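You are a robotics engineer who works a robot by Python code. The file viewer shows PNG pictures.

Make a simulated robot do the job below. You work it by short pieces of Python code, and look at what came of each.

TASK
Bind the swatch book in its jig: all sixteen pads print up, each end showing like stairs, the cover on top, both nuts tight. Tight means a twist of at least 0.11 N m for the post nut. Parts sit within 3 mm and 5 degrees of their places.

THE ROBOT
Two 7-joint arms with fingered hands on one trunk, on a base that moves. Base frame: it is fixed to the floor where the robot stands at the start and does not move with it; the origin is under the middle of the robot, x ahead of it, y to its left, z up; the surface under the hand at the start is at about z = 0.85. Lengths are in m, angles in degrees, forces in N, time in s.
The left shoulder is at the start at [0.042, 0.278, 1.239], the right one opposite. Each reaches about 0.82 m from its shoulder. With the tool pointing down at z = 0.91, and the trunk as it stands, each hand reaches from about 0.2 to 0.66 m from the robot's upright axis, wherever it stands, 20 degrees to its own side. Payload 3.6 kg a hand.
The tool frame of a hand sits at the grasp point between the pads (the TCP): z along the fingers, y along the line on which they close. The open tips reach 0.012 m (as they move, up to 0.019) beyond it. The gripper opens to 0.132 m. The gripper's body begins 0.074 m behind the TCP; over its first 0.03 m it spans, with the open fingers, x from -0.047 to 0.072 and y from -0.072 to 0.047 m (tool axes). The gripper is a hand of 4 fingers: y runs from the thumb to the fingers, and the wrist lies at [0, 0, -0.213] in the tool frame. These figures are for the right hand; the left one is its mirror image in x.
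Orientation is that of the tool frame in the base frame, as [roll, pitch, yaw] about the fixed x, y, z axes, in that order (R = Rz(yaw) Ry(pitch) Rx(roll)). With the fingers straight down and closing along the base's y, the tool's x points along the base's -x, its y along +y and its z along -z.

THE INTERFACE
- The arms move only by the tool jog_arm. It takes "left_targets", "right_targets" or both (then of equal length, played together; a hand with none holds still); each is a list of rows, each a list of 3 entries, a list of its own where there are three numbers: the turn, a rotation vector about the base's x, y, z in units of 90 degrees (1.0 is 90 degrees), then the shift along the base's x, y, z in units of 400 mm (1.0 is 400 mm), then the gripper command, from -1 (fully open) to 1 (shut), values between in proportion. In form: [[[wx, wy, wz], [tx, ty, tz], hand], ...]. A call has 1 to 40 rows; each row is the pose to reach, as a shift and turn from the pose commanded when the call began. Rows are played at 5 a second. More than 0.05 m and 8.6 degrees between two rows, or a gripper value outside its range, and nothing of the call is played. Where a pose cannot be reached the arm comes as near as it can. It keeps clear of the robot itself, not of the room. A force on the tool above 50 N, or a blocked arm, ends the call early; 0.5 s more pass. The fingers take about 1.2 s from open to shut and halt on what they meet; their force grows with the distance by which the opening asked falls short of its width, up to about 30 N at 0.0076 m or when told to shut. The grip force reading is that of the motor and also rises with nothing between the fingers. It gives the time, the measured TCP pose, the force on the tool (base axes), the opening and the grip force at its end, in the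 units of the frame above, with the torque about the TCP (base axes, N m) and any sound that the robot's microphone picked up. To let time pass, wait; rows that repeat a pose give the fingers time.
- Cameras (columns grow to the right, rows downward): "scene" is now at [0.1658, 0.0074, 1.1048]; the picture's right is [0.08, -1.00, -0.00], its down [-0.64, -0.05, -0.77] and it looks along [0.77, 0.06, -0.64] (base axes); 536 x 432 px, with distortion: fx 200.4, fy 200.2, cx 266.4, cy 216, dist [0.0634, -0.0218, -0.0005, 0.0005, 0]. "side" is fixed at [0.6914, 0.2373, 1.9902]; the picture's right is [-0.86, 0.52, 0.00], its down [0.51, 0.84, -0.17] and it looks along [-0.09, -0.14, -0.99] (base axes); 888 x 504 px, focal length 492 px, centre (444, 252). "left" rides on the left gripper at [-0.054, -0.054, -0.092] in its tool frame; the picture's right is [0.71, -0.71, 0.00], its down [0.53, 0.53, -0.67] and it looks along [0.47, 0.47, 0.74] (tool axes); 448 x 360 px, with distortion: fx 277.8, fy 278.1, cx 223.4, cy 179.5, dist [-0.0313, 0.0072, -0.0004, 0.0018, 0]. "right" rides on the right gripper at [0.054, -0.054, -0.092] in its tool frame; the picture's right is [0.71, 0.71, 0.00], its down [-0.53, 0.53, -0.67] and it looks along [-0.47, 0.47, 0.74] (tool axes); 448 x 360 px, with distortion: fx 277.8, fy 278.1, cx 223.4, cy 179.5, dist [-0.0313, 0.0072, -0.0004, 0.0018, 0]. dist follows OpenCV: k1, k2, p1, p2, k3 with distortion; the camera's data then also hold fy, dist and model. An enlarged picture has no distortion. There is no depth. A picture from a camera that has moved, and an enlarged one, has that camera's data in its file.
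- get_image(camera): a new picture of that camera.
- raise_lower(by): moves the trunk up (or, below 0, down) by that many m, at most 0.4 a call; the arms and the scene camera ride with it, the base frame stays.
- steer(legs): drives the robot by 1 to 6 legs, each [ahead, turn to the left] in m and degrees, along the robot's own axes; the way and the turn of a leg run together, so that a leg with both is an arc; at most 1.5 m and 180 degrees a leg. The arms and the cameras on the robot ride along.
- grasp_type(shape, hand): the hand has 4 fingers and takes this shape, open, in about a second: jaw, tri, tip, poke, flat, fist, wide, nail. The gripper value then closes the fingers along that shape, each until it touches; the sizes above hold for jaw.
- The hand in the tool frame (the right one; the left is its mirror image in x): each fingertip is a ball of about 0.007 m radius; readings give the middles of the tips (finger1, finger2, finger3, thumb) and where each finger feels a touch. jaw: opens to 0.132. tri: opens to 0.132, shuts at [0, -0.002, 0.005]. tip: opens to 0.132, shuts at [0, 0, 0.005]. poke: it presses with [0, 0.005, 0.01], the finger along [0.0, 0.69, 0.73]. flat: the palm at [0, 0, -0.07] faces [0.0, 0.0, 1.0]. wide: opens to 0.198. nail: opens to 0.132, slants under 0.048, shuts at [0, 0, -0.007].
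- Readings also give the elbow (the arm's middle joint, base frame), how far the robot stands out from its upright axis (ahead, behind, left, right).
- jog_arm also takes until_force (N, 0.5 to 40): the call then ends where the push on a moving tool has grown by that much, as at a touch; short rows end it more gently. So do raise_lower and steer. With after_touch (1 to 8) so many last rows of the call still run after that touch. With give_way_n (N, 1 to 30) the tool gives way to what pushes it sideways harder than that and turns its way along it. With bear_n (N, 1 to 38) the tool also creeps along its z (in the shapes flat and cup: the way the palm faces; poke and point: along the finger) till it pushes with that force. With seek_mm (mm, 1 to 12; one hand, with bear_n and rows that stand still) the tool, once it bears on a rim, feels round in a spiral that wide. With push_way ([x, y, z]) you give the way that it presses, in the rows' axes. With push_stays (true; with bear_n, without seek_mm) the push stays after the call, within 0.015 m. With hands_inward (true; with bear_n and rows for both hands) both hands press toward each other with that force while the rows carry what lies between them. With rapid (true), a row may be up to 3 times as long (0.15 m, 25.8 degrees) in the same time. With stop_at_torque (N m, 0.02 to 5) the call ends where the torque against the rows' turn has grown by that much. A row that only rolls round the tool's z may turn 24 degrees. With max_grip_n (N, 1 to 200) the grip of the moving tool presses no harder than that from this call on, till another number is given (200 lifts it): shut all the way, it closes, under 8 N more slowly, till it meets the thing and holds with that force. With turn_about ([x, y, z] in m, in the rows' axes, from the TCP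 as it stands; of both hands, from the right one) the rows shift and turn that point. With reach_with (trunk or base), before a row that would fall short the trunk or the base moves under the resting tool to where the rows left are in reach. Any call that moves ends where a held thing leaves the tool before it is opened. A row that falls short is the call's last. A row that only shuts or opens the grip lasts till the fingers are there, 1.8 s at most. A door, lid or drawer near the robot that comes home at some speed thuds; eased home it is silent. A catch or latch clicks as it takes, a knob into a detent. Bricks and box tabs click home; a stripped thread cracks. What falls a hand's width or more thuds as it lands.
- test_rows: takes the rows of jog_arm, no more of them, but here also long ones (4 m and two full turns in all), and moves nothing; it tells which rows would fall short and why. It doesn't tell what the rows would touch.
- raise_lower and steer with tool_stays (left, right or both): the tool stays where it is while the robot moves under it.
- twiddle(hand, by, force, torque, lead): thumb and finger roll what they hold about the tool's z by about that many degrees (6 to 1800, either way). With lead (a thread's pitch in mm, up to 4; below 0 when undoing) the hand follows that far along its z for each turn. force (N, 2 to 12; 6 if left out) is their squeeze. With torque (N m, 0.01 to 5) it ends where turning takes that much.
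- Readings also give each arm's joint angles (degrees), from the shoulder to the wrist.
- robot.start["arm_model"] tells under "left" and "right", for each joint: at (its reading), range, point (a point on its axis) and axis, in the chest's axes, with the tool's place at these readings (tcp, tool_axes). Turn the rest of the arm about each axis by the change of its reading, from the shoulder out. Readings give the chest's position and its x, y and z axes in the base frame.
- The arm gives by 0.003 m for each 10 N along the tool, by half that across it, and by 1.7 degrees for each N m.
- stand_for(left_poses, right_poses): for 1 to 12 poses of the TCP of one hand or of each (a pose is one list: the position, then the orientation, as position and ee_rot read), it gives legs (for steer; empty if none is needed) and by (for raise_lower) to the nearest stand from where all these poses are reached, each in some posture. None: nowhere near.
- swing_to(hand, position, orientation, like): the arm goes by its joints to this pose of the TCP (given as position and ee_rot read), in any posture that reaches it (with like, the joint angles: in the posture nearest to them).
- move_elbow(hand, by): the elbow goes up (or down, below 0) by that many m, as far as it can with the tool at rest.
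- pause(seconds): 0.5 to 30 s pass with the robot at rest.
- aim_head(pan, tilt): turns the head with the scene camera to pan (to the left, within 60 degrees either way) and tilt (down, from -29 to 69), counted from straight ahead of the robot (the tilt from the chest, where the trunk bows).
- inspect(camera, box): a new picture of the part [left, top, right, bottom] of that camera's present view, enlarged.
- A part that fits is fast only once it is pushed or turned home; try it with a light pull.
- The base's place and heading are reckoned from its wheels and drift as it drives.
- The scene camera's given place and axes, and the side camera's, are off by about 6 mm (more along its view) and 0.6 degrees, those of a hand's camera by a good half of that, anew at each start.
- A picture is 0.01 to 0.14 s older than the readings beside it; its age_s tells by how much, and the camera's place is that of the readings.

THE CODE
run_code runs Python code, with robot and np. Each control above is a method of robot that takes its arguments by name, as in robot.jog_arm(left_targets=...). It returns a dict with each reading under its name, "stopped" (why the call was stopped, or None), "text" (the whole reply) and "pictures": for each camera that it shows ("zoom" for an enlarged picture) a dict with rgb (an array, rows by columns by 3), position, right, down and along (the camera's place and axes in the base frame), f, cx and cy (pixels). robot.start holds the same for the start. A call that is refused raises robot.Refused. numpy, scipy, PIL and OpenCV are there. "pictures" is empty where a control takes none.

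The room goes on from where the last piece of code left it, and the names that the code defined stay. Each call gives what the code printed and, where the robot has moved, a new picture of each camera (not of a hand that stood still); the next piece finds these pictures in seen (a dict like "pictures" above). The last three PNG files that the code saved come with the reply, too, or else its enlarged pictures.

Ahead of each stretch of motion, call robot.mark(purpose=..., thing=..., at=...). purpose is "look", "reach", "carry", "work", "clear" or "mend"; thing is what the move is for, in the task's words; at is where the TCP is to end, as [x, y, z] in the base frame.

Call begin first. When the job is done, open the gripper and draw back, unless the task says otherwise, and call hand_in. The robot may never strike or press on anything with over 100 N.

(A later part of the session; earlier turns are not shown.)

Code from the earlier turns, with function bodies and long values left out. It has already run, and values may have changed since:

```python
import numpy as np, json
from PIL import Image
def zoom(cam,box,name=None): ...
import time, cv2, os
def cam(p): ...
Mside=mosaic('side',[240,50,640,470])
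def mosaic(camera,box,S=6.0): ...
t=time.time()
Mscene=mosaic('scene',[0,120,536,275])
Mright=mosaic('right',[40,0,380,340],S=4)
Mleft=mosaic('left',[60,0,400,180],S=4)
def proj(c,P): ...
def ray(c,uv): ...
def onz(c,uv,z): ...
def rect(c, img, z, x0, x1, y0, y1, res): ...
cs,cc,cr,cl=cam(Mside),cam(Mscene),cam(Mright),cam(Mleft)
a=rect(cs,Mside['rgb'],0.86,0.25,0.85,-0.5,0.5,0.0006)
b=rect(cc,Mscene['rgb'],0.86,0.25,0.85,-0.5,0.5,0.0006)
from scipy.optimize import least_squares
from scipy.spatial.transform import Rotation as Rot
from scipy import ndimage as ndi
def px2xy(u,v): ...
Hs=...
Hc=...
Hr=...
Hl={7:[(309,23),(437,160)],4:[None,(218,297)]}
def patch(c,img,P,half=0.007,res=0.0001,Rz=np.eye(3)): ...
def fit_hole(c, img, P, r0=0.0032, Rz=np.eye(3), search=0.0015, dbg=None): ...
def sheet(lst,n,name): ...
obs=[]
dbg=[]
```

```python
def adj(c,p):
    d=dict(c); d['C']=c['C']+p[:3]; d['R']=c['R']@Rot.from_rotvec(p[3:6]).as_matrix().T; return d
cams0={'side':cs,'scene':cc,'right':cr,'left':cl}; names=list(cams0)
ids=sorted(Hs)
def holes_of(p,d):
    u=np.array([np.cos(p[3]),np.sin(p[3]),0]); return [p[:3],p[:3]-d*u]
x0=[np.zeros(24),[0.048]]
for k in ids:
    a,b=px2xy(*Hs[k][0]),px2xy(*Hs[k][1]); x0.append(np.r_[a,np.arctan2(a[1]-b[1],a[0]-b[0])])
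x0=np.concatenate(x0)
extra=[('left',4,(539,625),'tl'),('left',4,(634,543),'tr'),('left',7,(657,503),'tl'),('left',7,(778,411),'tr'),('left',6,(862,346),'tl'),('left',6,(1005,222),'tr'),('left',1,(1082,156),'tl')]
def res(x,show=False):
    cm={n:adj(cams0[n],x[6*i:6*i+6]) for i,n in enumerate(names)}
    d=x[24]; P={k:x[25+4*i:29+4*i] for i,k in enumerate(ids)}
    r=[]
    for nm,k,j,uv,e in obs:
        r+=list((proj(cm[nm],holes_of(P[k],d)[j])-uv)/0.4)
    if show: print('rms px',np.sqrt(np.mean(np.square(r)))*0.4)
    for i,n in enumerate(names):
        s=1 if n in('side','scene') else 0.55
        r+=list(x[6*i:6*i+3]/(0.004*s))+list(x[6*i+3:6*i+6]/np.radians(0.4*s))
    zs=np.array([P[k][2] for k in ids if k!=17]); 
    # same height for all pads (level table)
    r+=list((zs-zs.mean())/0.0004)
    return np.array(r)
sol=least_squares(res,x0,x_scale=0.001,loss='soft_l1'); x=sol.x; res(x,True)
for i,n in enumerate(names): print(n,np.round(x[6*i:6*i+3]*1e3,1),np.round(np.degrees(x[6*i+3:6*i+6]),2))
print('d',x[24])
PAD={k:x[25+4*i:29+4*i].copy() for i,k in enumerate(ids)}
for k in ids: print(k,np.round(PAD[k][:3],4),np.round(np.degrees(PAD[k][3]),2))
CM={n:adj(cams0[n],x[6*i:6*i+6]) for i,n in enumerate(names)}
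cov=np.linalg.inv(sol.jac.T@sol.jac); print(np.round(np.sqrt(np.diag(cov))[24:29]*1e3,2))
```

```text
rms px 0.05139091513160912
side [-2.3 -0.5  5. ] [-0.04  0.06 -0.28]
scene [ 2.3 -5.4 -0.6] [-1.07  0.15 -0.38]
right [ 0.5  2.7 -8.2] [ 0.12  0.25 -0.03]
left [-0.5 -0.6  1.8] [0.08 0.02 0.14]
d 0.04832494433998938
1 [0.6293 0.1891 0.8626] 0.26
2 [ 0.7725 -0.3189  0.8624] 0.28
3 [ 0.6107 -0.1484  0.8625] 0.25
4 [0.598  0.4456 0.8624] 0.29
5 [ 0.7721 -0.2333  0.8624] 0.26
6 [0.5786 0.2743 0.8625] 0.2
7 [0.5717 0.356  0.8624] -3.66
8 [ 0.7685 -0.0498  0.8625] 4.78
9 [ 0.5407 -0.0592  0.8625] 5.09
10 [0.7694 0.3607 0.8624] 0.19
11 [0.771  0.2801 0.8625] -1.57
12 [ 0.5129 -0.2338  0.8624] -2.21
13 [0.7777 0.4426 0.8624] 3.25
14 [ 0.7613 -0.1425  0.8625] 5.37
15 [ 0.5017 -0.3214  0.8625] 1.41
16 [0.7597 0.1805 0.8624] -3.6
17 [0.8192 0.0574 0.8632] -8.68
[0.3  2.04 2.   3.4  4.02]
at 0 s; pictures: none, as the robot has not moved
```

```python
from PIL import ImageDraw
def crop(M,uv,half=60,s=5,grid=10):
    u,v=int(uv[0]),int(uv[1])
    A=np.array([[s,0,-(u-half)*s+ (s-1)/2],[0,s,-(v-half)*s+(s-1)/2]],float)
    im=cv2.warpAffine(M['rgb'],A,(2*half*s,2*half*s),flags=cv2.INTER_CUBIC)
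    im=Image.fromarray(im); d=ImageDraw.Draw(im)
    for x in range((u-half)//grid*grid+grid,u+half,grid):
        X=(x-u+half)*s+(s-1)/2; d.line([(X,0),(X,8)],fill=(0,255,255)); 
        if x%(2*grid)==0: d.text((X-10,10),str(x),fill=(0,255,255))
    for y in range((v-half)//grid*grid+grid,v+half,grid):
        Y=(y-v+half)*s+(s-1)/2; d.line([(0,Y),(8,Y)],fill=(0,255,255))
        if y%(2*grid)==0: d.text((10,Y-5),str(y),fill=(0,255,255))
    return np.array(im)
def tri(lst):
    A=np.zeros((3,3)); b=np.zeros(3)
    for c,uv in lst:
        d=ray(c,uv); Q=np.eye(3)-np.outer(d,d); A+=Q; b+=Q@c['C']
    P=np.linalg.solve(A,b)
    return P,[np.round(proj(c,P)-uv,1) for c,uv in lst]
for nm,(a,b,c_) in {'far tip':((747,295),None,(606,1152)),'near tip':((748,381),None,(689,1107)),'far base':((724,293),None,(620,988)),'near base':((725,373),None,(694,941))}.items():
    P,e=tri([(CM['side'],proj(cs,px2xy(*a))),(CM['right'],c_)]); print(nm,P.round(4),e)
L=[]
for P in [(0.669,0.0645,0.94),(0.621,0.064,0.94),(0.669,0.0645,0.862)]:
    for n,M in [('side',Mside),('scene',Mscene),('right',Mright)]:
        L.append(crop(M,proj(CM[n],np.array(P)),40,6))
sheet(L,3,'a.png')
```

```text
far tip [0.6698 0.0633 0.9408] [array([0.5, 0.1]), array([-0.6, -0. ])]
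near tip [0.6216 0.0629 0.9406] [array([0.6, 0.1]), array([-0.7, -0. ])]
far base [0.6701 0.0641 0.8642] [array([-0.9, -0.4]), array([ 0.7, -0.1])]
near base [0.6219 0.0638 0.8642] [array([-0.4, -0.2]), array([ 0.3, -0.1])]
at 0 s; pictures: a.png
```

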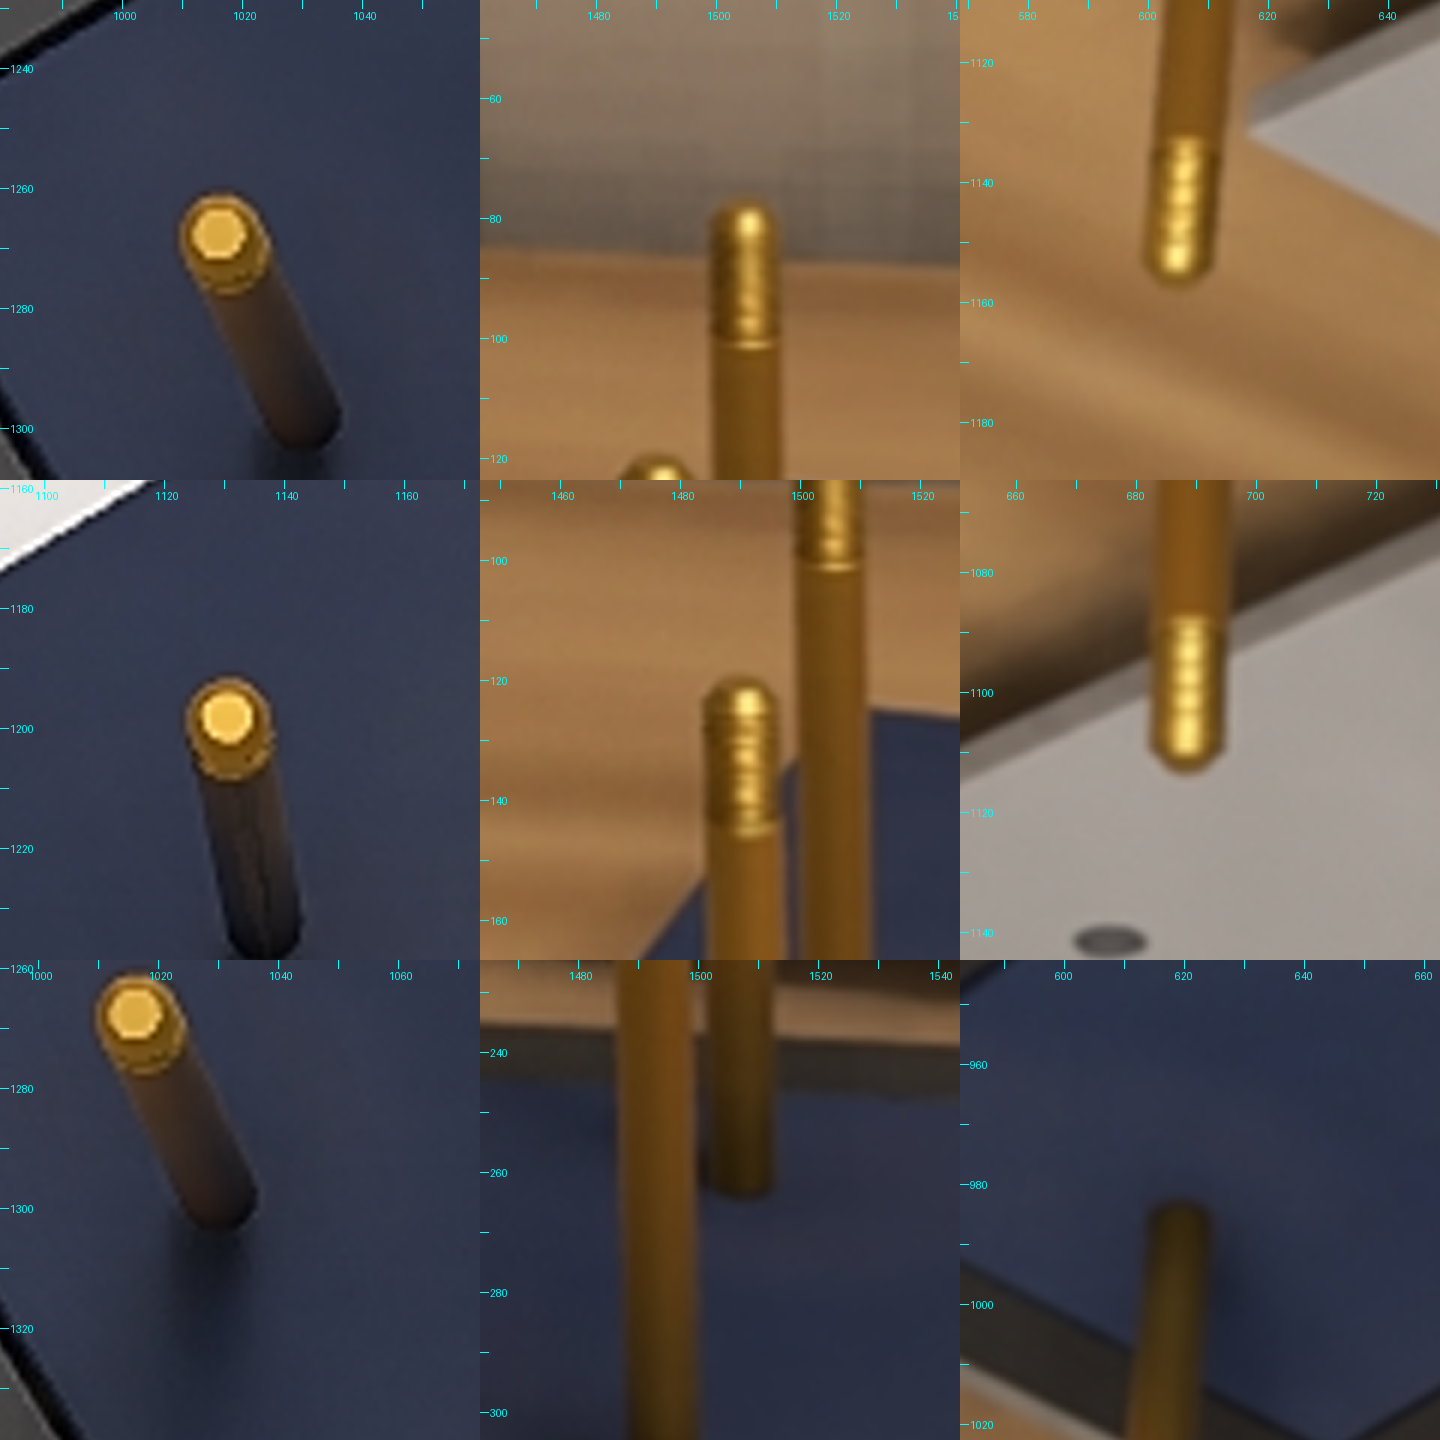

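```python
for nm,l in {'far tip':[('side',(1016,1267.3)),('scene',(1505,78)),('right',(605,1155.5))],'near tip':[('side',(1130.3,1198.2)),('scene',(1490,120.7)),('right',(688.3,1111))],'far base':[('side',(1029.7,1297)),('scene',(1507.3,261.5)),('right',(619.3,986.5))]}.items():
    print(nm,*tri([(CM[n],uv) for n,uv in l]))
def vrect(c,img,P0,u,w,h,res):
    # vertical plane through P0 along u
    a=np.arange(-w/2,w/2,res); b=np.arange(h/2,-h/2,-res)
    A,B=np.meshgrid(a,b); W=P0+A[...,None]*u+B[...,None]*np.array([0,0,1.])
    uv=proj(c,W).astype(np.float32); return cv2.remap(img,uv[...,0],uv[...,1],cv2.INTER_CUBIC)
def padframe(k):
    p=PAD[k]; u=np.array([np.cos(p[3]),np.sin(p[3]),0]); v=np.array([-u[1],u[0],0]); return p[:3],u,v
# pad-aligned top views
L=[]
for k in [1,9,3,16,17,2]:
    P,u,v=padframe(k)
    a=np.arange(0.03,-0.26,-0.00025); b=np.arange(0.035,-0.035,-0.00025); A,B=np.meshgrid(a,b,indexing='ij')
    W=P+A[...,None]*u+B[...,None]*v
    uv=proj(CM['side'],W).astype(np.float32); im=cv2.remap(Mside['rgb'],uv[...,0],uv[...,1],cv2.INTER_CUBIC); L.append(im)
    g=np.linalg.norm(np.gradient(cv2.GaussianBlur(im.astype(np.float32),(0,0),1),axis=0),axis=-1)[:,32:44].mean(1)
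    g2=np.linalg.norm(np.gradient(cv2.GaussianBlur(im.astype(np.float32),(0,0),1),axis=1),axis=-1)[150:250].mean(0)
    from scipy.signal import find_peaks
    print(k,'along',np.round(a[find_peaks(g,height=g.max()*0.25)[0]]*1e3,1),'across',np.round(b[find_peaks(g2,height=g2.max()*0.25)[0]]*1e3,1))
sheet(L,6,'a.png')
L=[]
for P in [(0.385,0.03,0.86),(0.385,-0.045,0.86),(0.41,-0.30,0.86),(0.683,-0.437,0.86),(0.85,-0.23,0.86),(0.735,0.06,0.86)]:
    L.append(crop(Mscene,proj(CM['scene'],np.array(P)),70,4))
sheet(L,3,'b.png')
```

```text
far tip [0.67008828 0.06322689 0.94221011] [array([ 0.1, -0.3]), array([-0.4,  0.2]), array([-0.5,  0.2])]
near tip [0.62187932 0.06309074 0.94215953] [array([-0. , -0.3]), array([-0.2,  0.2]), array([-0.2,  0.2])]
far base [0.67014832 0.06321983 0.86374583] [array([0.2, 0.1]), array([ 0.2, -0.2]), array([-0.1, -0.2])]
1 along [  21.5   16.2 -214.8 -245.5] across [ 29.2 -29.3]
9 along [  16.  -165.  -189.8] across [ 30.2  29.2 -29. ]
3 along [  21.5   16.2 -225.3] across [ 30.5  29.  -29. ]
16 along [  16.   -94.5 -110.8 -116.3] across [ 29.2 -29. ]
17 along [  19.2   16.   -84.8 -115.5 -118.3 -120.  -126.  -127.3 -137.5] across [ 33.2  29.  -29. ]
2 along [  21.    16.2 -235.5 -248.8 -255.3] across [ 31.  29. -29.]
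at 0 s; pictures: a.png, b.png
```

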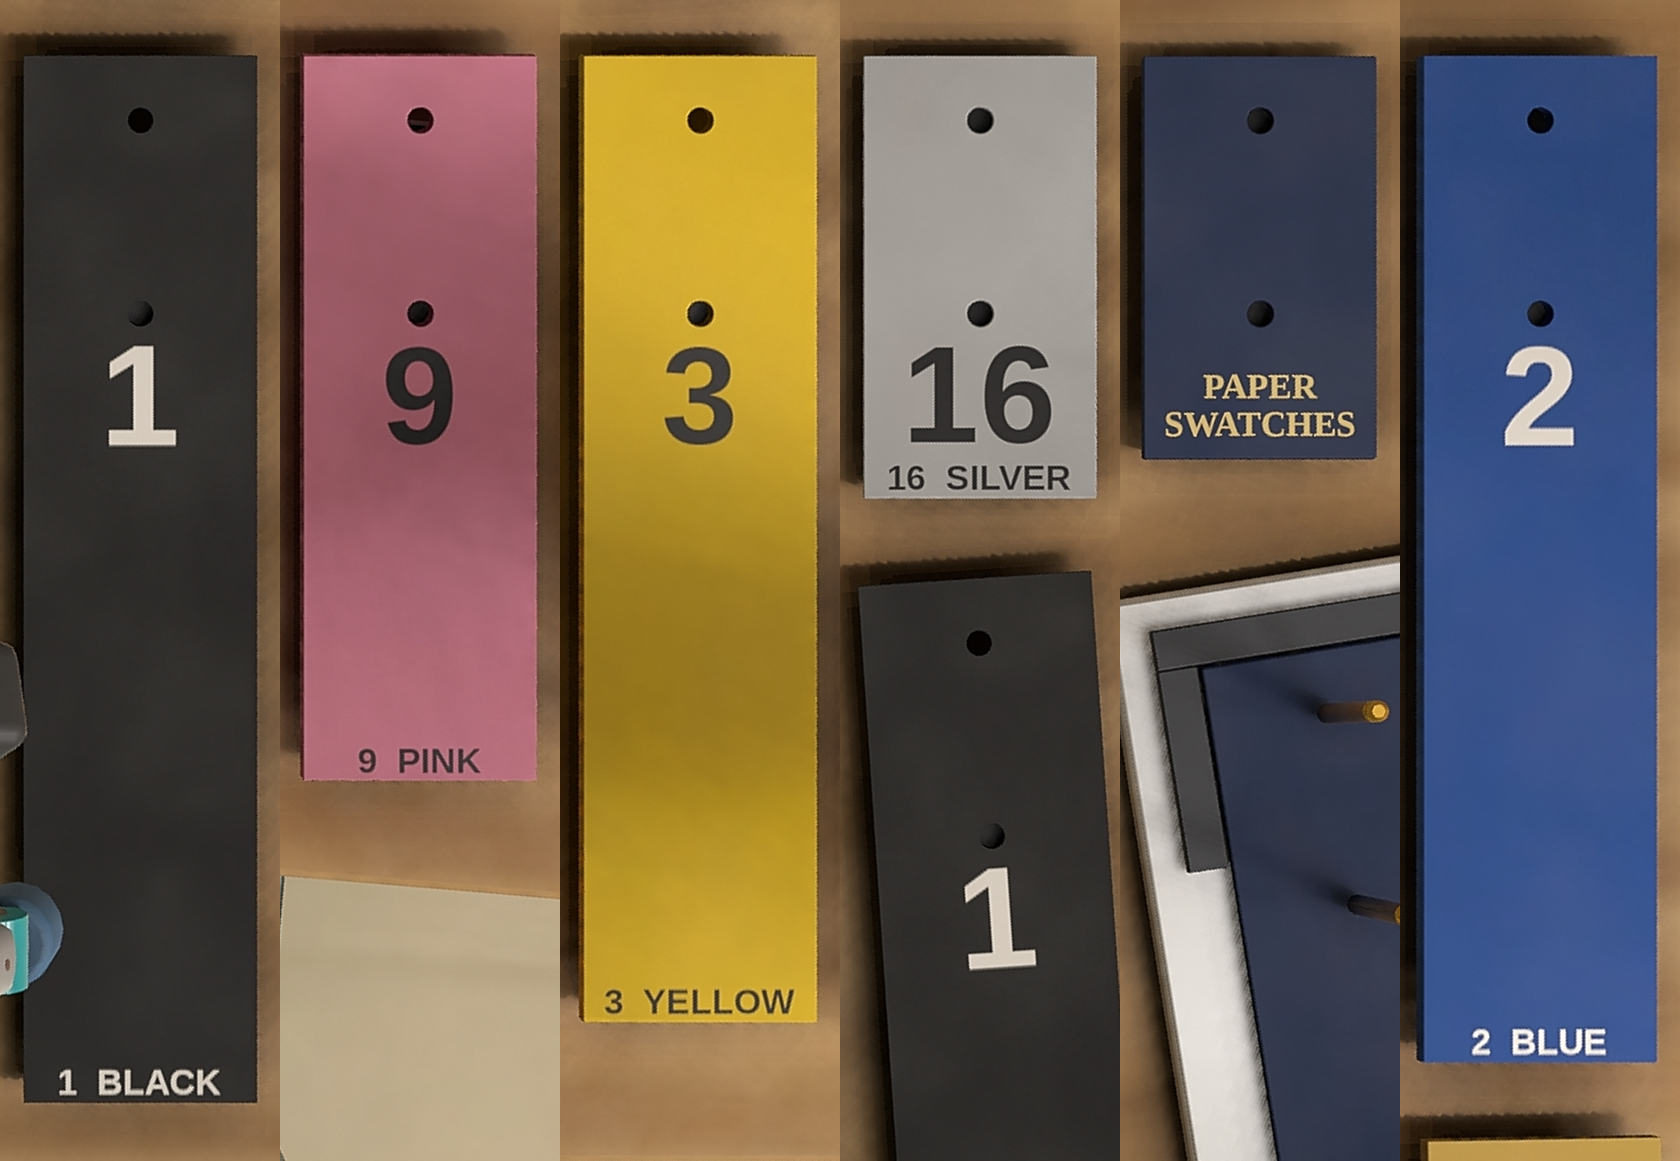

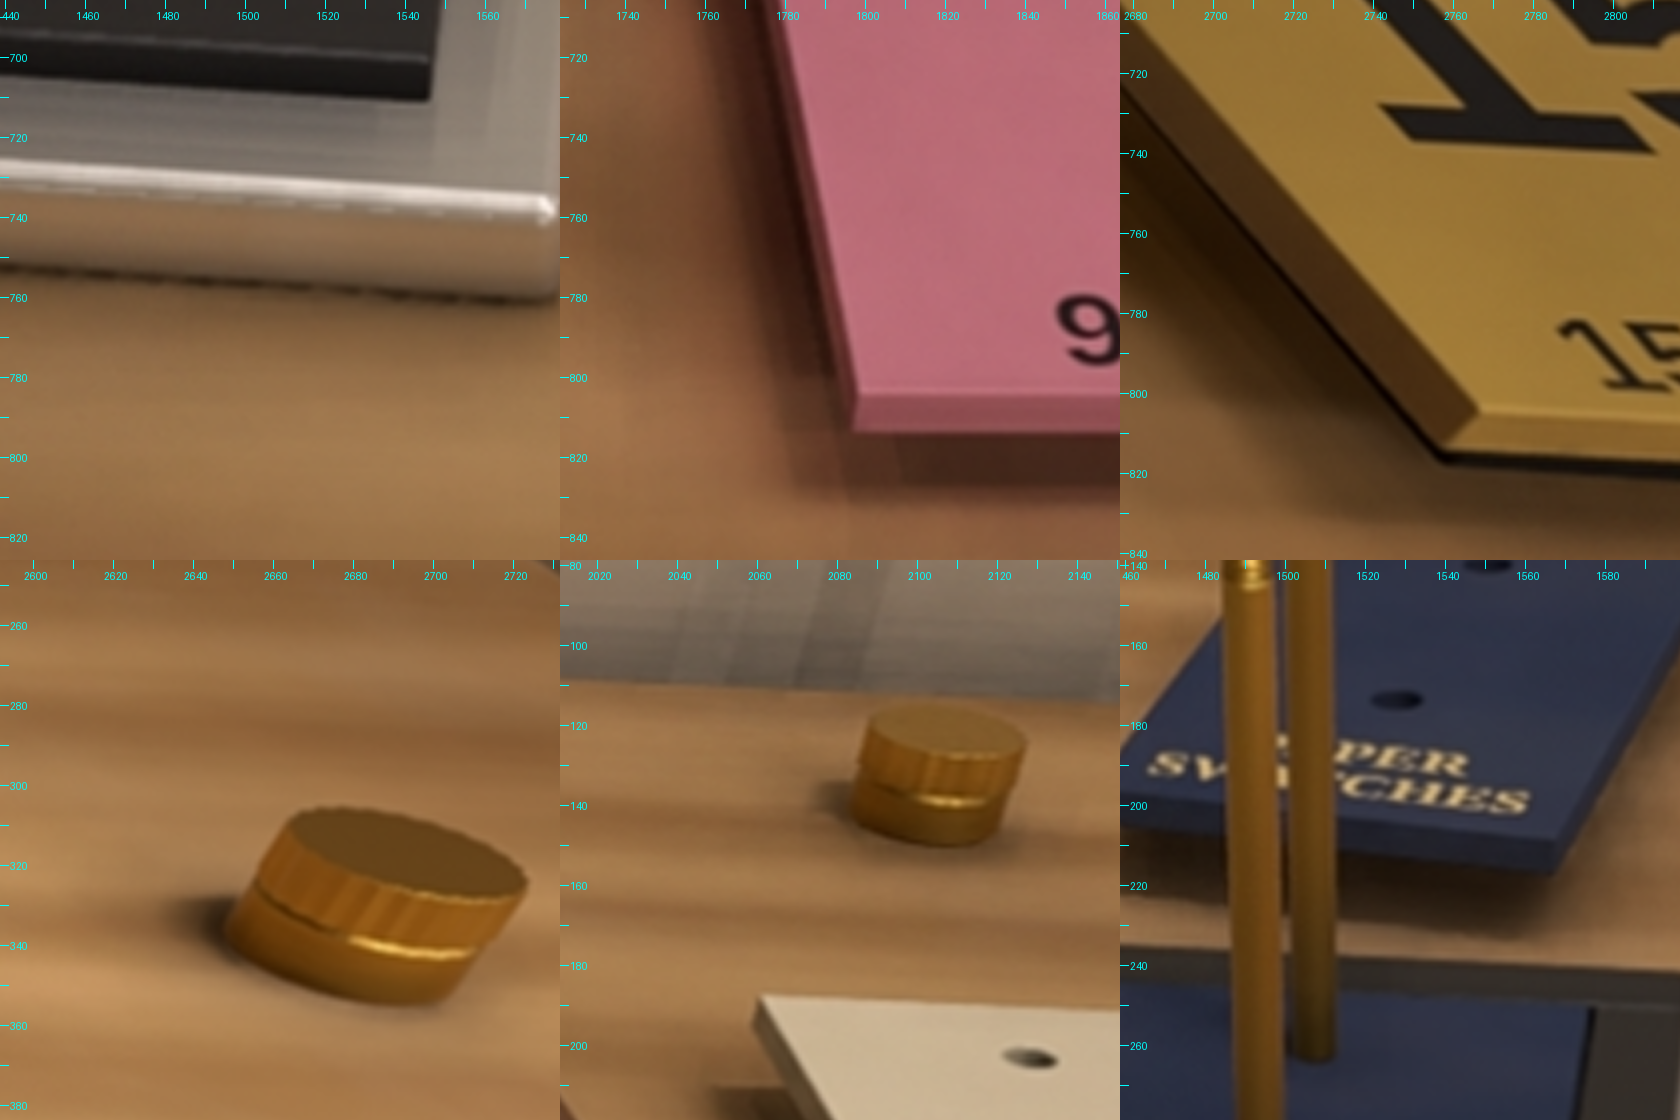

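```python
def res2(x):
    return np.r_[res(x),(x[24]-0.048)/0.00001]
sol=least_squares(res2,x,x_scale=0.001,loss='soft_l1'); x=sol.x; res(x,True)
for i,n in enumerate(names): print(n,np.round(x[6*i:6*i+3]*1e3,1),np.round(np.degrees(x[6*i+3:6*i+6]),2))
PAD={k:x[25+4*i:29+4*i].copy() for i,k in enumerate(ids)}
CM={n:adj(cams0[n],x[6*i:6*i+6]) for i,n in enumerate(names)}
LEN={k:0.27-0.01*k for k in ids}
CEN={}
for k in ids:
    P,u,v=padframe(k); CEN[k]=P-(LEN[k]/2-0.016)*u; print(k,CEN[k].round(4),np.round(np.degrees(PAD[k][3]),2))
T={}
for nm,l in {'far':[('side',(1016,1267.3)),('scene',(1505,78)),('right',(605,1155.5))],'near':[('side',(1130.3,1198.2)),('scene',(1490,120.7)),('right',(688.3,1111))],'base':[('side',(1029.7,1297)),('scene',(1507.3,261.5)),('right',(619.3,986.5))]}.items():
    T[nm]=tri([(CM[n],uv) for n,uv in l])[0]; print(nm,T[nm].round(4))
def drop(c,top,bot,z):
    P=onz(c,top,z); d=ray(c,bot); t=np.linalg.norm((P-c['C'])[:2])/np.linalg.norm(d[:2]); return P.round(4),round((z-(c['C'][2]+t*d[2]))*1e3,2)
zp=PAD[9][2]; c=CM['scene']
print('pad9',drop(c,(1798,804.3),(1796.5,813.6),zp),'pad15',drop(c,(2766.5,804.5),(2757,814),zp),'cover',drop(c,(1567,208.5),(1566.3,217.3),PAD[17][2]))
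print('fence',drop(c,(1546,700.5),(1545.5,711),T['base'][2]),'plate',drop(c,(1570,734),(1569,761),T['base'][2]-0.004))
# nuts
nutpx=[proj(cs,px2xy(1573,273))]
zz=zoom('side',[200,160,348,244]); 
cz=cam(zz); cz['C']=CM['side']['C']; cz['R']=CM['side']['R']
N2=tri([(cz,(377.5,251)),(c,(2107.5,121.3))]); N1=tri([(CM['side'],nutpx[0]),(c,(2693.5,317))])
print(N1,N2)
print('nut h',drop(c,(2693.5,317),(2677,343),N1[0][2]),drop(c,(2107.5,121.3),(2102.5,143.5),N2[0][2]))
print('nut dia',np.linalg.norm(onz(cz,(351,251),N2[0][2])-onz(cz,(405,251),N2[0][2])))
print('table edge',onz(CM['side'],proj(cs,px2xy(800,826)),0.85))
```

```text
rms px 0.05225190863314064
side [-3.9 -0.9  0.7] [-0.03  0.07 -0.29]
scene [ 4.  -4.2  0.9] [-1.07  0.15 -0.39]
right [ 1.   5.2 -6.9] [ 0.12  0.25 -0.04]
left [-1.  -1.   2.4] [0.08 0.05 0.13]
1 [0.514  0.1885 0.8657] 0.25
2 [ 0.6612 -0.3161  0.8656] 0.27
3 [ 0.5054 -0.1467  0.8656] 0.24
4 [0.4979 0.4434 0.8655] 0.28
5 [ 0.6758 -0.231   0.8656] 0.25
6 [0.4886 0.2734 0.8656] 0.19
7 [0.487  0.3602 0.8656] -3.68
8 [ 0.6875 -0.0549  0.8656] 4.77
9 [ 0.4662 -0.0641  0.8656] 5.07
10 [0.6982 0.3593 0.8656] 0.17
11 [0.7048 0.2811 0.8656] -1.58
12 [ 0.4533 -0.2288  0.8656] -2.22
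13 [0.7216 0.4378 0.8655] 3.24
14 [ 0.7103 -0.145   0.8656] 5.36
15 [ 0.4571 -0.3191  0.8656] 1.4
16 [0.7187 0.1829 0.8656] -3.61
17 [0.783  0.0633 0.8663] -8.69
far [0.6685 0.064  0.9448]
near [0.6206 0.0639 0.9448]
base [0.6686 0.064  0.8669]
pad9 (array([ 0.374 , -0.0432,  0.8656]), np.float64(3.59)) pad15 (array([ 0.3964, -0.2913,  0.8656]), np.float64(3.78)) cover (array([0.7292, 0.0425, 0.8663]), np.float64(4.38))
fence (array([0.4031, 0.023 , 0.8669]), np.float64(4.08)) plate (array([0.3951, 0.0158, 0.8629]), np.float64(10.78))
(array([ 0.67763856, -0.44314126,  0.8645682 ]), [array([-0. ,  0.3]), array([ 0.4, -0.1])]) (array([ 0.8895222 , -0.25163914,  0.86435616]), [array([ 0., -0.]), array([ 0. , -0.1])])
nut h (array([ 0.6776, -0.4429,  0.8646]), np.float64(12.32)) (array([ 0.8895, -0.2516,  0.8644]), np.float64(12.47))
nut dia 0.021258472437799002
table edge [0.34478926 0.01795286 0.85      ]
at 0 s; pictures: 112_zoom.png
```

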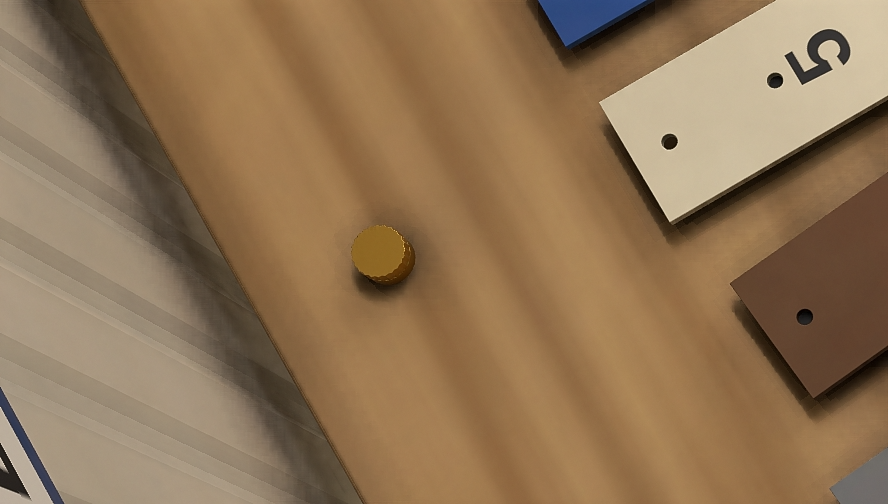

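```python
LP=[1,4,6,7,10,11,13,16]; RP=[2,3,5,8,9,12,14,15,17]
def pose(k,yaw0,dz=0.01): return list(np.round(CEN[k]+[0,0,dz],4))+[180,0,float(np.round(yaw0+np.degrees(PAD[k][3]),1))]
def jp(k,yaw0,z): return [float(0.6685-(LEN[k]/2-0.016)),0.064,z,180,0,yaw0]
def sf(**kw):
    kw={a:[[float(t) for t in p] for p in b] for a,b in kw.items()}
    try:
        r=robot.stand_for(**kw); print(r['text'])
    except Exception as e: print('ERR',e)
Rp=[pose(k,135) for k in RP]+[jp(2,135,0.88),jp(2,135,0.97),jp(17,135,0.97)]
Lp=[pose(k,45) for k in LP]+[jp(1,45,0.88),jp(1,45,0.97),jp(16,45,0.97)]
sf(right_poses=Rp); sf(left_poses=Lp); sf(left_poses=Lp,right_poses=Rp)
sf(right_poses=[[0.8895,-0.2516,0.856,180,0,180]])
sf(right_poses=Rp[:9]+[[0.8895,-0.2516,0.856,180,0,180],jp(2,135,0.88),jp(17,135,0.97)],left_poses=Lp)
```

```text
legs: [[0.0, 33.7], [0.2704, 0.0], [0.0, -33.7]]
by: 0.0
legs: [[0.225, 0.0]]
by: -0.1
legs: None
by: None
legs: [[0.225, 0.0], [0.0, 30.0]]
by: -0.1
legs: None
by: None
at 0 s; pictures: scene, side
```

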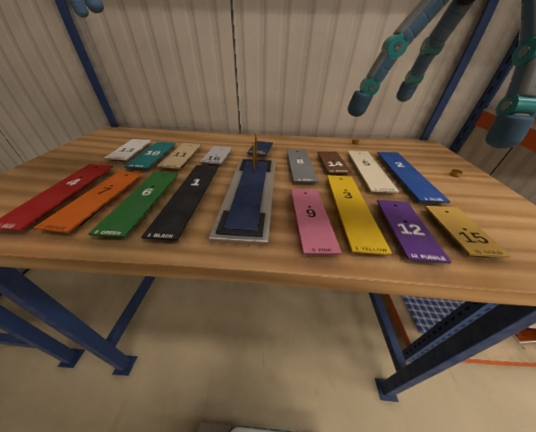

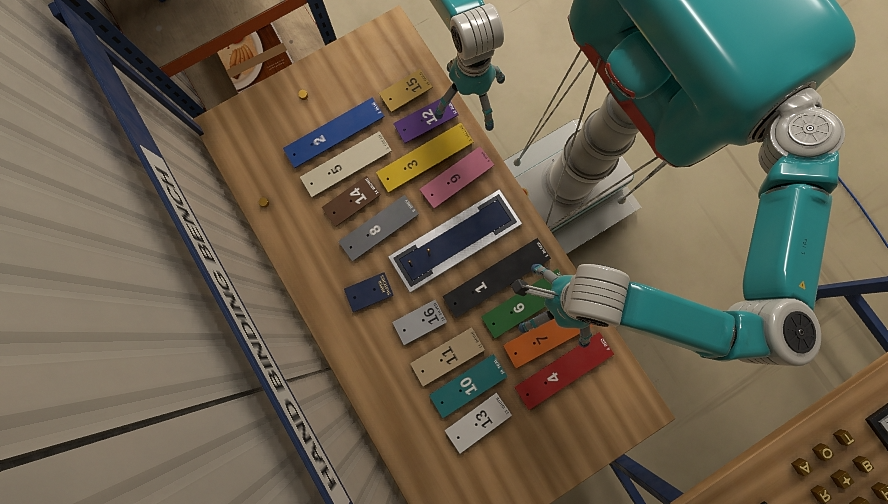

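```python
def Rm(e): return Rot.from_euler('xyz',e,degrees=True)
def Ryaw(y): return Rm([180,0,y])
S=robot.start
def row(p0,R0,p,R,g): return [list(map(float,(R*R0.inv()).as_rotvec(degrees=True)/90)),list(map(float,(np.array(p)-p0)/0.4)),float(g)]
def trows(hand,poses,st=None):
    st=st or S
    p0=np.array(st[hand+'_position']); R0=Rm(st[hand+'_ee_rot'])
    r=robot.test_rows(**{hand+'_targets':[row(p0,R0,p,R,-1) for p,R in poses]})
    return r
def padtest(hand,k,yaw0,bx,by):
    o=np.array([bx,0,by]); y=yaw0+np.degrees(PAD[k][3]); c=CEN[k]+[0,0,0.009]
    j=np.array([0.6685-(LEN[k]/2-0.016),0.064,0.97]); j2=j.copy(); j2[2]=0.877+0.004*k
    return trows(hand,[(c+[0,0,0.1]-o,Ryaw(y)),(c-o,Ryaw(y)),(c+[0,0,0.1]-o,Ryaw(y)),(j-o,Ryaw(yaw0)),(j2-o,Ryaw(yaw0))])
r=padtest('right',9,135,0.15,0); print(r.keys()); print(r['text'])
r=padtest('left',1,45,0.15,0); print(r['text'])
r=padtest('left',13,45,0.15,0); print(r['text'])
r=padtest('right',14,135,0.15,0); print(r['text'])
```

```text
dict_keys(['stopped', 'text', 'every row is in reach', 'right fingertips at the last pose, as now bent (base frame)', 'pictures'])
every row is in reach
right fingertips at the last pose, as now bent (base frame): [[0.393, 0.116, 0.908], [0.495, 0.116, 0.908], [0.495, 0.014, 0.908], [0.392, 0.013, 0.908]]
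every row is in reach
left fingertips at the last pose, as now bent (base frame): [[0.351, 0.012, 0.877], [0.455, 0.012, 0.876], [0.455, 0.115, 0.877], [0.351, 0.115, 0.877]]
left hand would fall short: row 1, 2, 3, 4 (row 1: joint 7 at its end (1 is at the shoulder); short by 0.048 m and 28.0 degrees; another posture of the arm reaches the last pose; with reach_with the robot looks for a place from which the rows are in reach)
left fingertips at the last pose, as now bent (base frame): [[0.411, 0.012, 0.925], [0.515, 0.012, 0.924], [0.515, 0.115, 0.925], [0.411, 0.115, 0.925]]
every row is in reach
right fingertips at the last pose, as now bent (base frame): [[0.418, 0.116, 0.928], [0.52, 0.116, 0.928], [0.52, 0.014, 0.928], [0.417, 0.013, 0.928]]
at 0 s; pictures: scene, side
```

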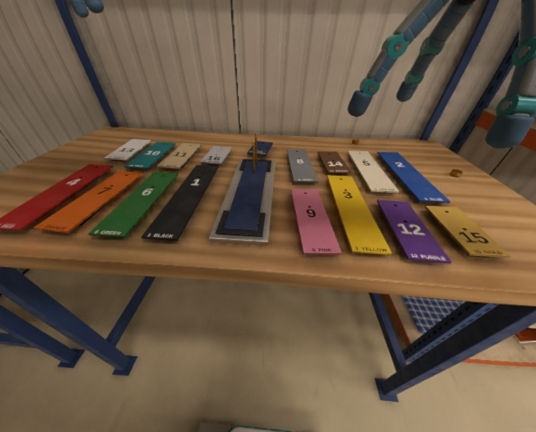

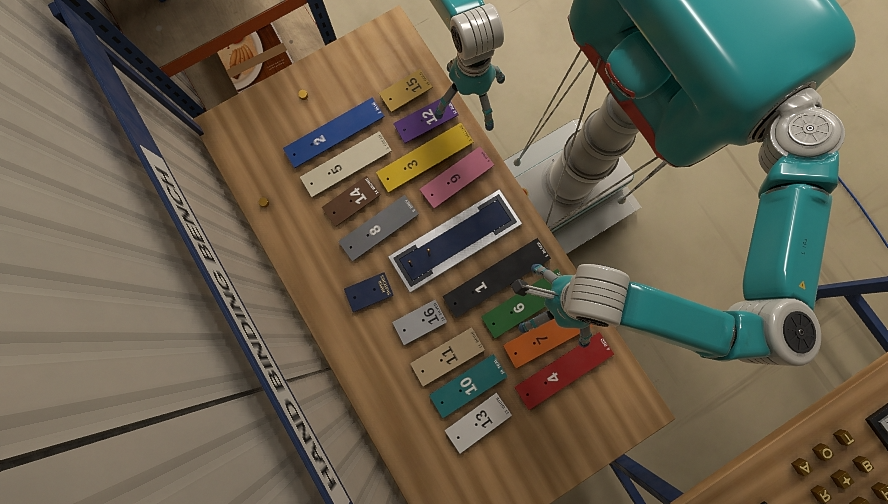

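```python
for bx,by in [(0.12,0),(0.15,0),(0.15,-0.05),(0.18,0),(0.2,0),(0.2,-0.05)]:
    out=[]
    for k in range(1,18):
        h='left' if k in LP+[17] else 'right'
        r=padtest(h,k,-135 if h=='left' else 135,bx,by)
        if 'every row is in reach' not in r['text']: out.append((k,r['text'].split('\n')[0][:150]))
    print(bx,by); [print('   ',o) for o in out]
z=zoom('side',[480,0,780,270])
im=Image.fromarray(z['rgb']); d=ImageDraw.Draw(im); cz=cam(z); cz['C']=CM['side']['C']; cz['R']=CM['side']['R']
for zz_,col in [(0.3,'red'),(0.6,'yellow'),(0.85,'lime')]:
    th=np.linspace(0,2*np.pi,60); pts=proj(cz,np.stack([0.08*np.cos(th),0.08*np.sin(th),0*th+zz_],-1)); d.line([tuple(p) for p in pts],fill=col)
im=im.resize((im.width*2,im.height*2)); im.save('a.png')
```

```text
0.12 0
    (17, 'left hand would fall short: row 1, 2, 3, 4 (row 1: the arm is stretched; short by 0.072 m and 8.0 degrees; another posture of the arm reaches the last')
0.15 0
    (17, 'left hand would fall short: row 1, 2, 3 (row 1: the arm is stretched; short by 0.035 m and 4.0 degrees; another posture of the arm reaches the last po')
0.15 -0.05
    (17, 'left hand would fall short: row 1, 2, 3 (row 1: the arm is stretched; short by 0.031 m and 4.0 degrees; another posture of the arm reaches the last po')
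0.18 0
    (17, 'left hand would fall short: row 2, 3 (row 2: the arm is stretched; short by 0.07 m and 0.0 degrees; another posture of the arm reaches the last pose; ')
0.2 0
    (12, 'right hand would fall short: row 1, 3 (row 1: joint 4, 6 at its end (1 is at the shoulder); short by 0.019 m and 5.0 degrees; another posture of the a')
    (15, 'right hand would fall short: row 1, 3 (row 1: joint 4, 6 at its end (1 is at the shoulder); short by 0.021 m and 4.0 degrees; another posture of the a')
0.2 -0.05
    (12, 'right hand would fall short: row 1, 2, 3 (row 1: joint 4 at its end (1 is at the shoulder); short by 0.024 m and 6.0 degrees; another posture of the a')
    (15, 'right hand would fall short: row 1, 2, 3, 4 (row 1: joint 4, 6 at its end (1 is at the shoulder); short by 0.029 m and 5.0 degrees; another posture of')
at 0 s; pictures: scene, side, a.png
```

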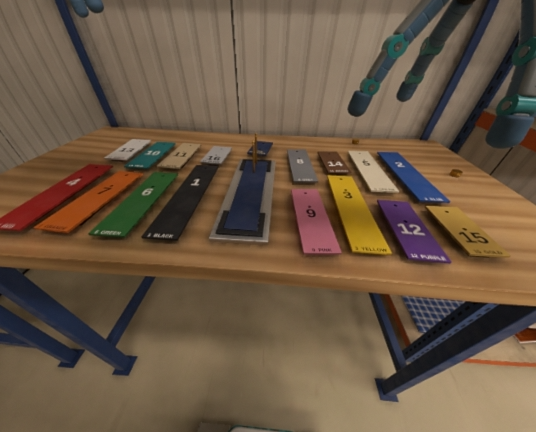

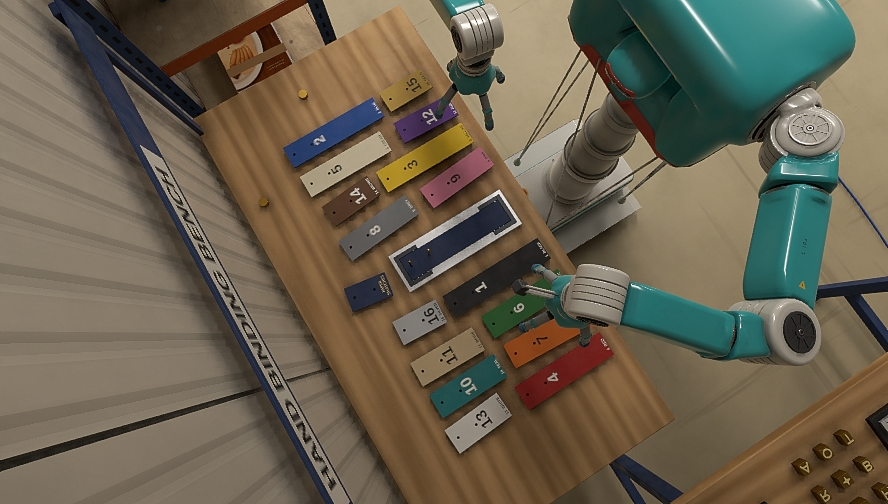

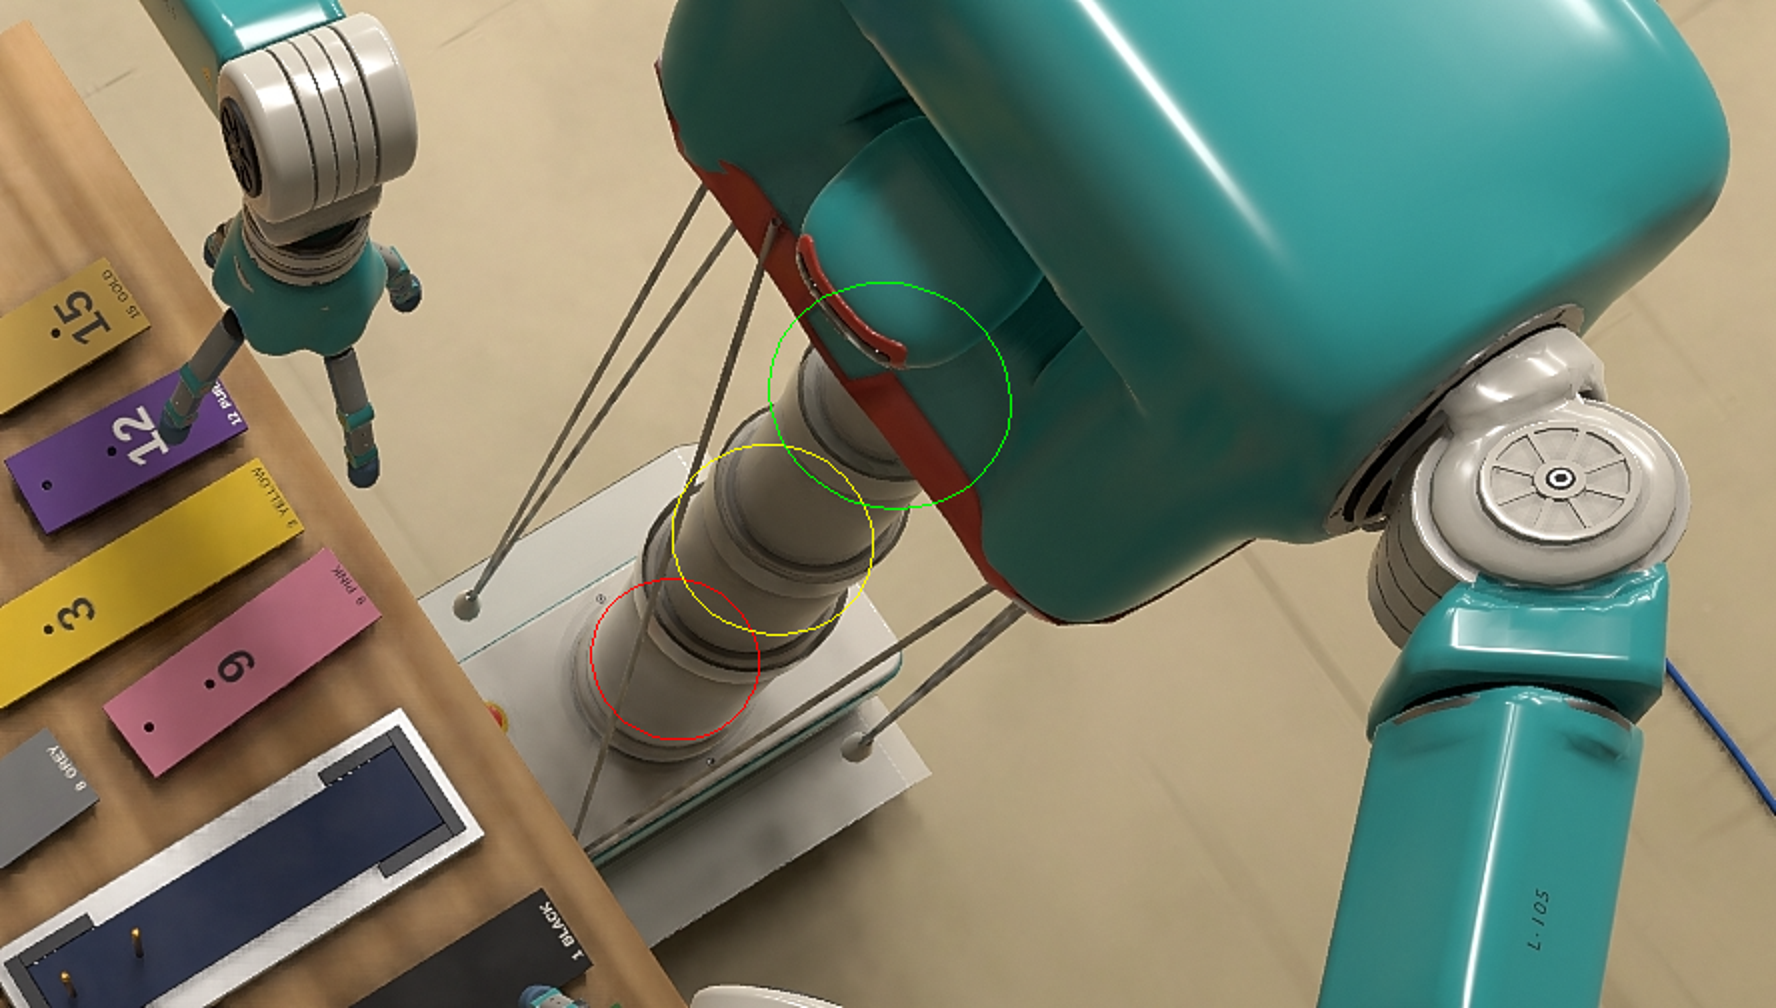

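```python
ST=dict(robot.start)
LOG=[]
def upd(r):
    for k,v in r.items():
        if k not in('pictures',): ST[k]=v
    LOG.append({k:v for k,v in r.items() if k!='pictures'})
    return r
def tcp(h): return np.array(ST[h+'_position'],float),Rm(ST[h+'_ee_rot'])
robot.mark(purpose='reach',thing='pad 1',at=[0.64,0.30,1.137])
r=upd(robot.steer(legs=[[0.15,0]]))
print(r['text'])
```

```text
clock: 1.9
left_position: [0.6388, 0.2995, 1.1359]
left_ee_rot: [179.9, -0.1, -179.9]
left_force: [-0.4, 0.1, 0.8]
left_wrist_torque: [0.01, 0.05, 0.03]
left_grip_width: 0.1317
left_gripper_force: 0.0
left_shape: jaw
left_fingertips: [[-0.0735, 0.0005, 0.0049], [0.0001, 0.0732, 0.0049], [0.0725, 0.0012, 0.0058], [-0.0001, -0.0734, 0.0049]]
left_joint angles: [78.2, 61.6, -52.4, 91.5, -85.9, 106.6, -42.9]
left_elbow: [0.4304, 0.4824, 1.2668]
right_position: [0.5436, -0.1397, 1.0627]
right_ee_rot: [-180.0, 0.0, -179.9]
right_force: [-0.8, 0.8, 0.2]
right_wrist_torque: [0.0, 0.0, 0.01]
right_grip_width: 0.1317
right_gripper_force: 0.0
right_shape: jaw
right_fingertips: [[0.072, -0.0001, 0.0049], [0.0002, 0.0721, 0.0049], [-0.0719, 0.0, 0.0045], [0.0001, -0.0725, 0.0048]]
right_joint angles: [67.2, 39.1, -45.5, 112.8, 83.8, -112.7, -9.2]
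right_elbow: [0.474, -0.4017, 1.1702]
trunk travel left (down, up): [-0.5, 0.176]
robot x, y, heading: [0.1526, 0.0016, -0.1]
stands out: [0.569, 0.251, 0.552, 0.47]
chest position: [0.1535, 0.0009, 1.223]
chest axes: [[0.9999, 0.0019, -0.0101], [-0.0019, 1.0, 0.0], [0.0101, 0.0, 0.9999]]
head pan, tilt: [4.7, 39.8]
at 2 s; pictures: scene, right, left, side
```

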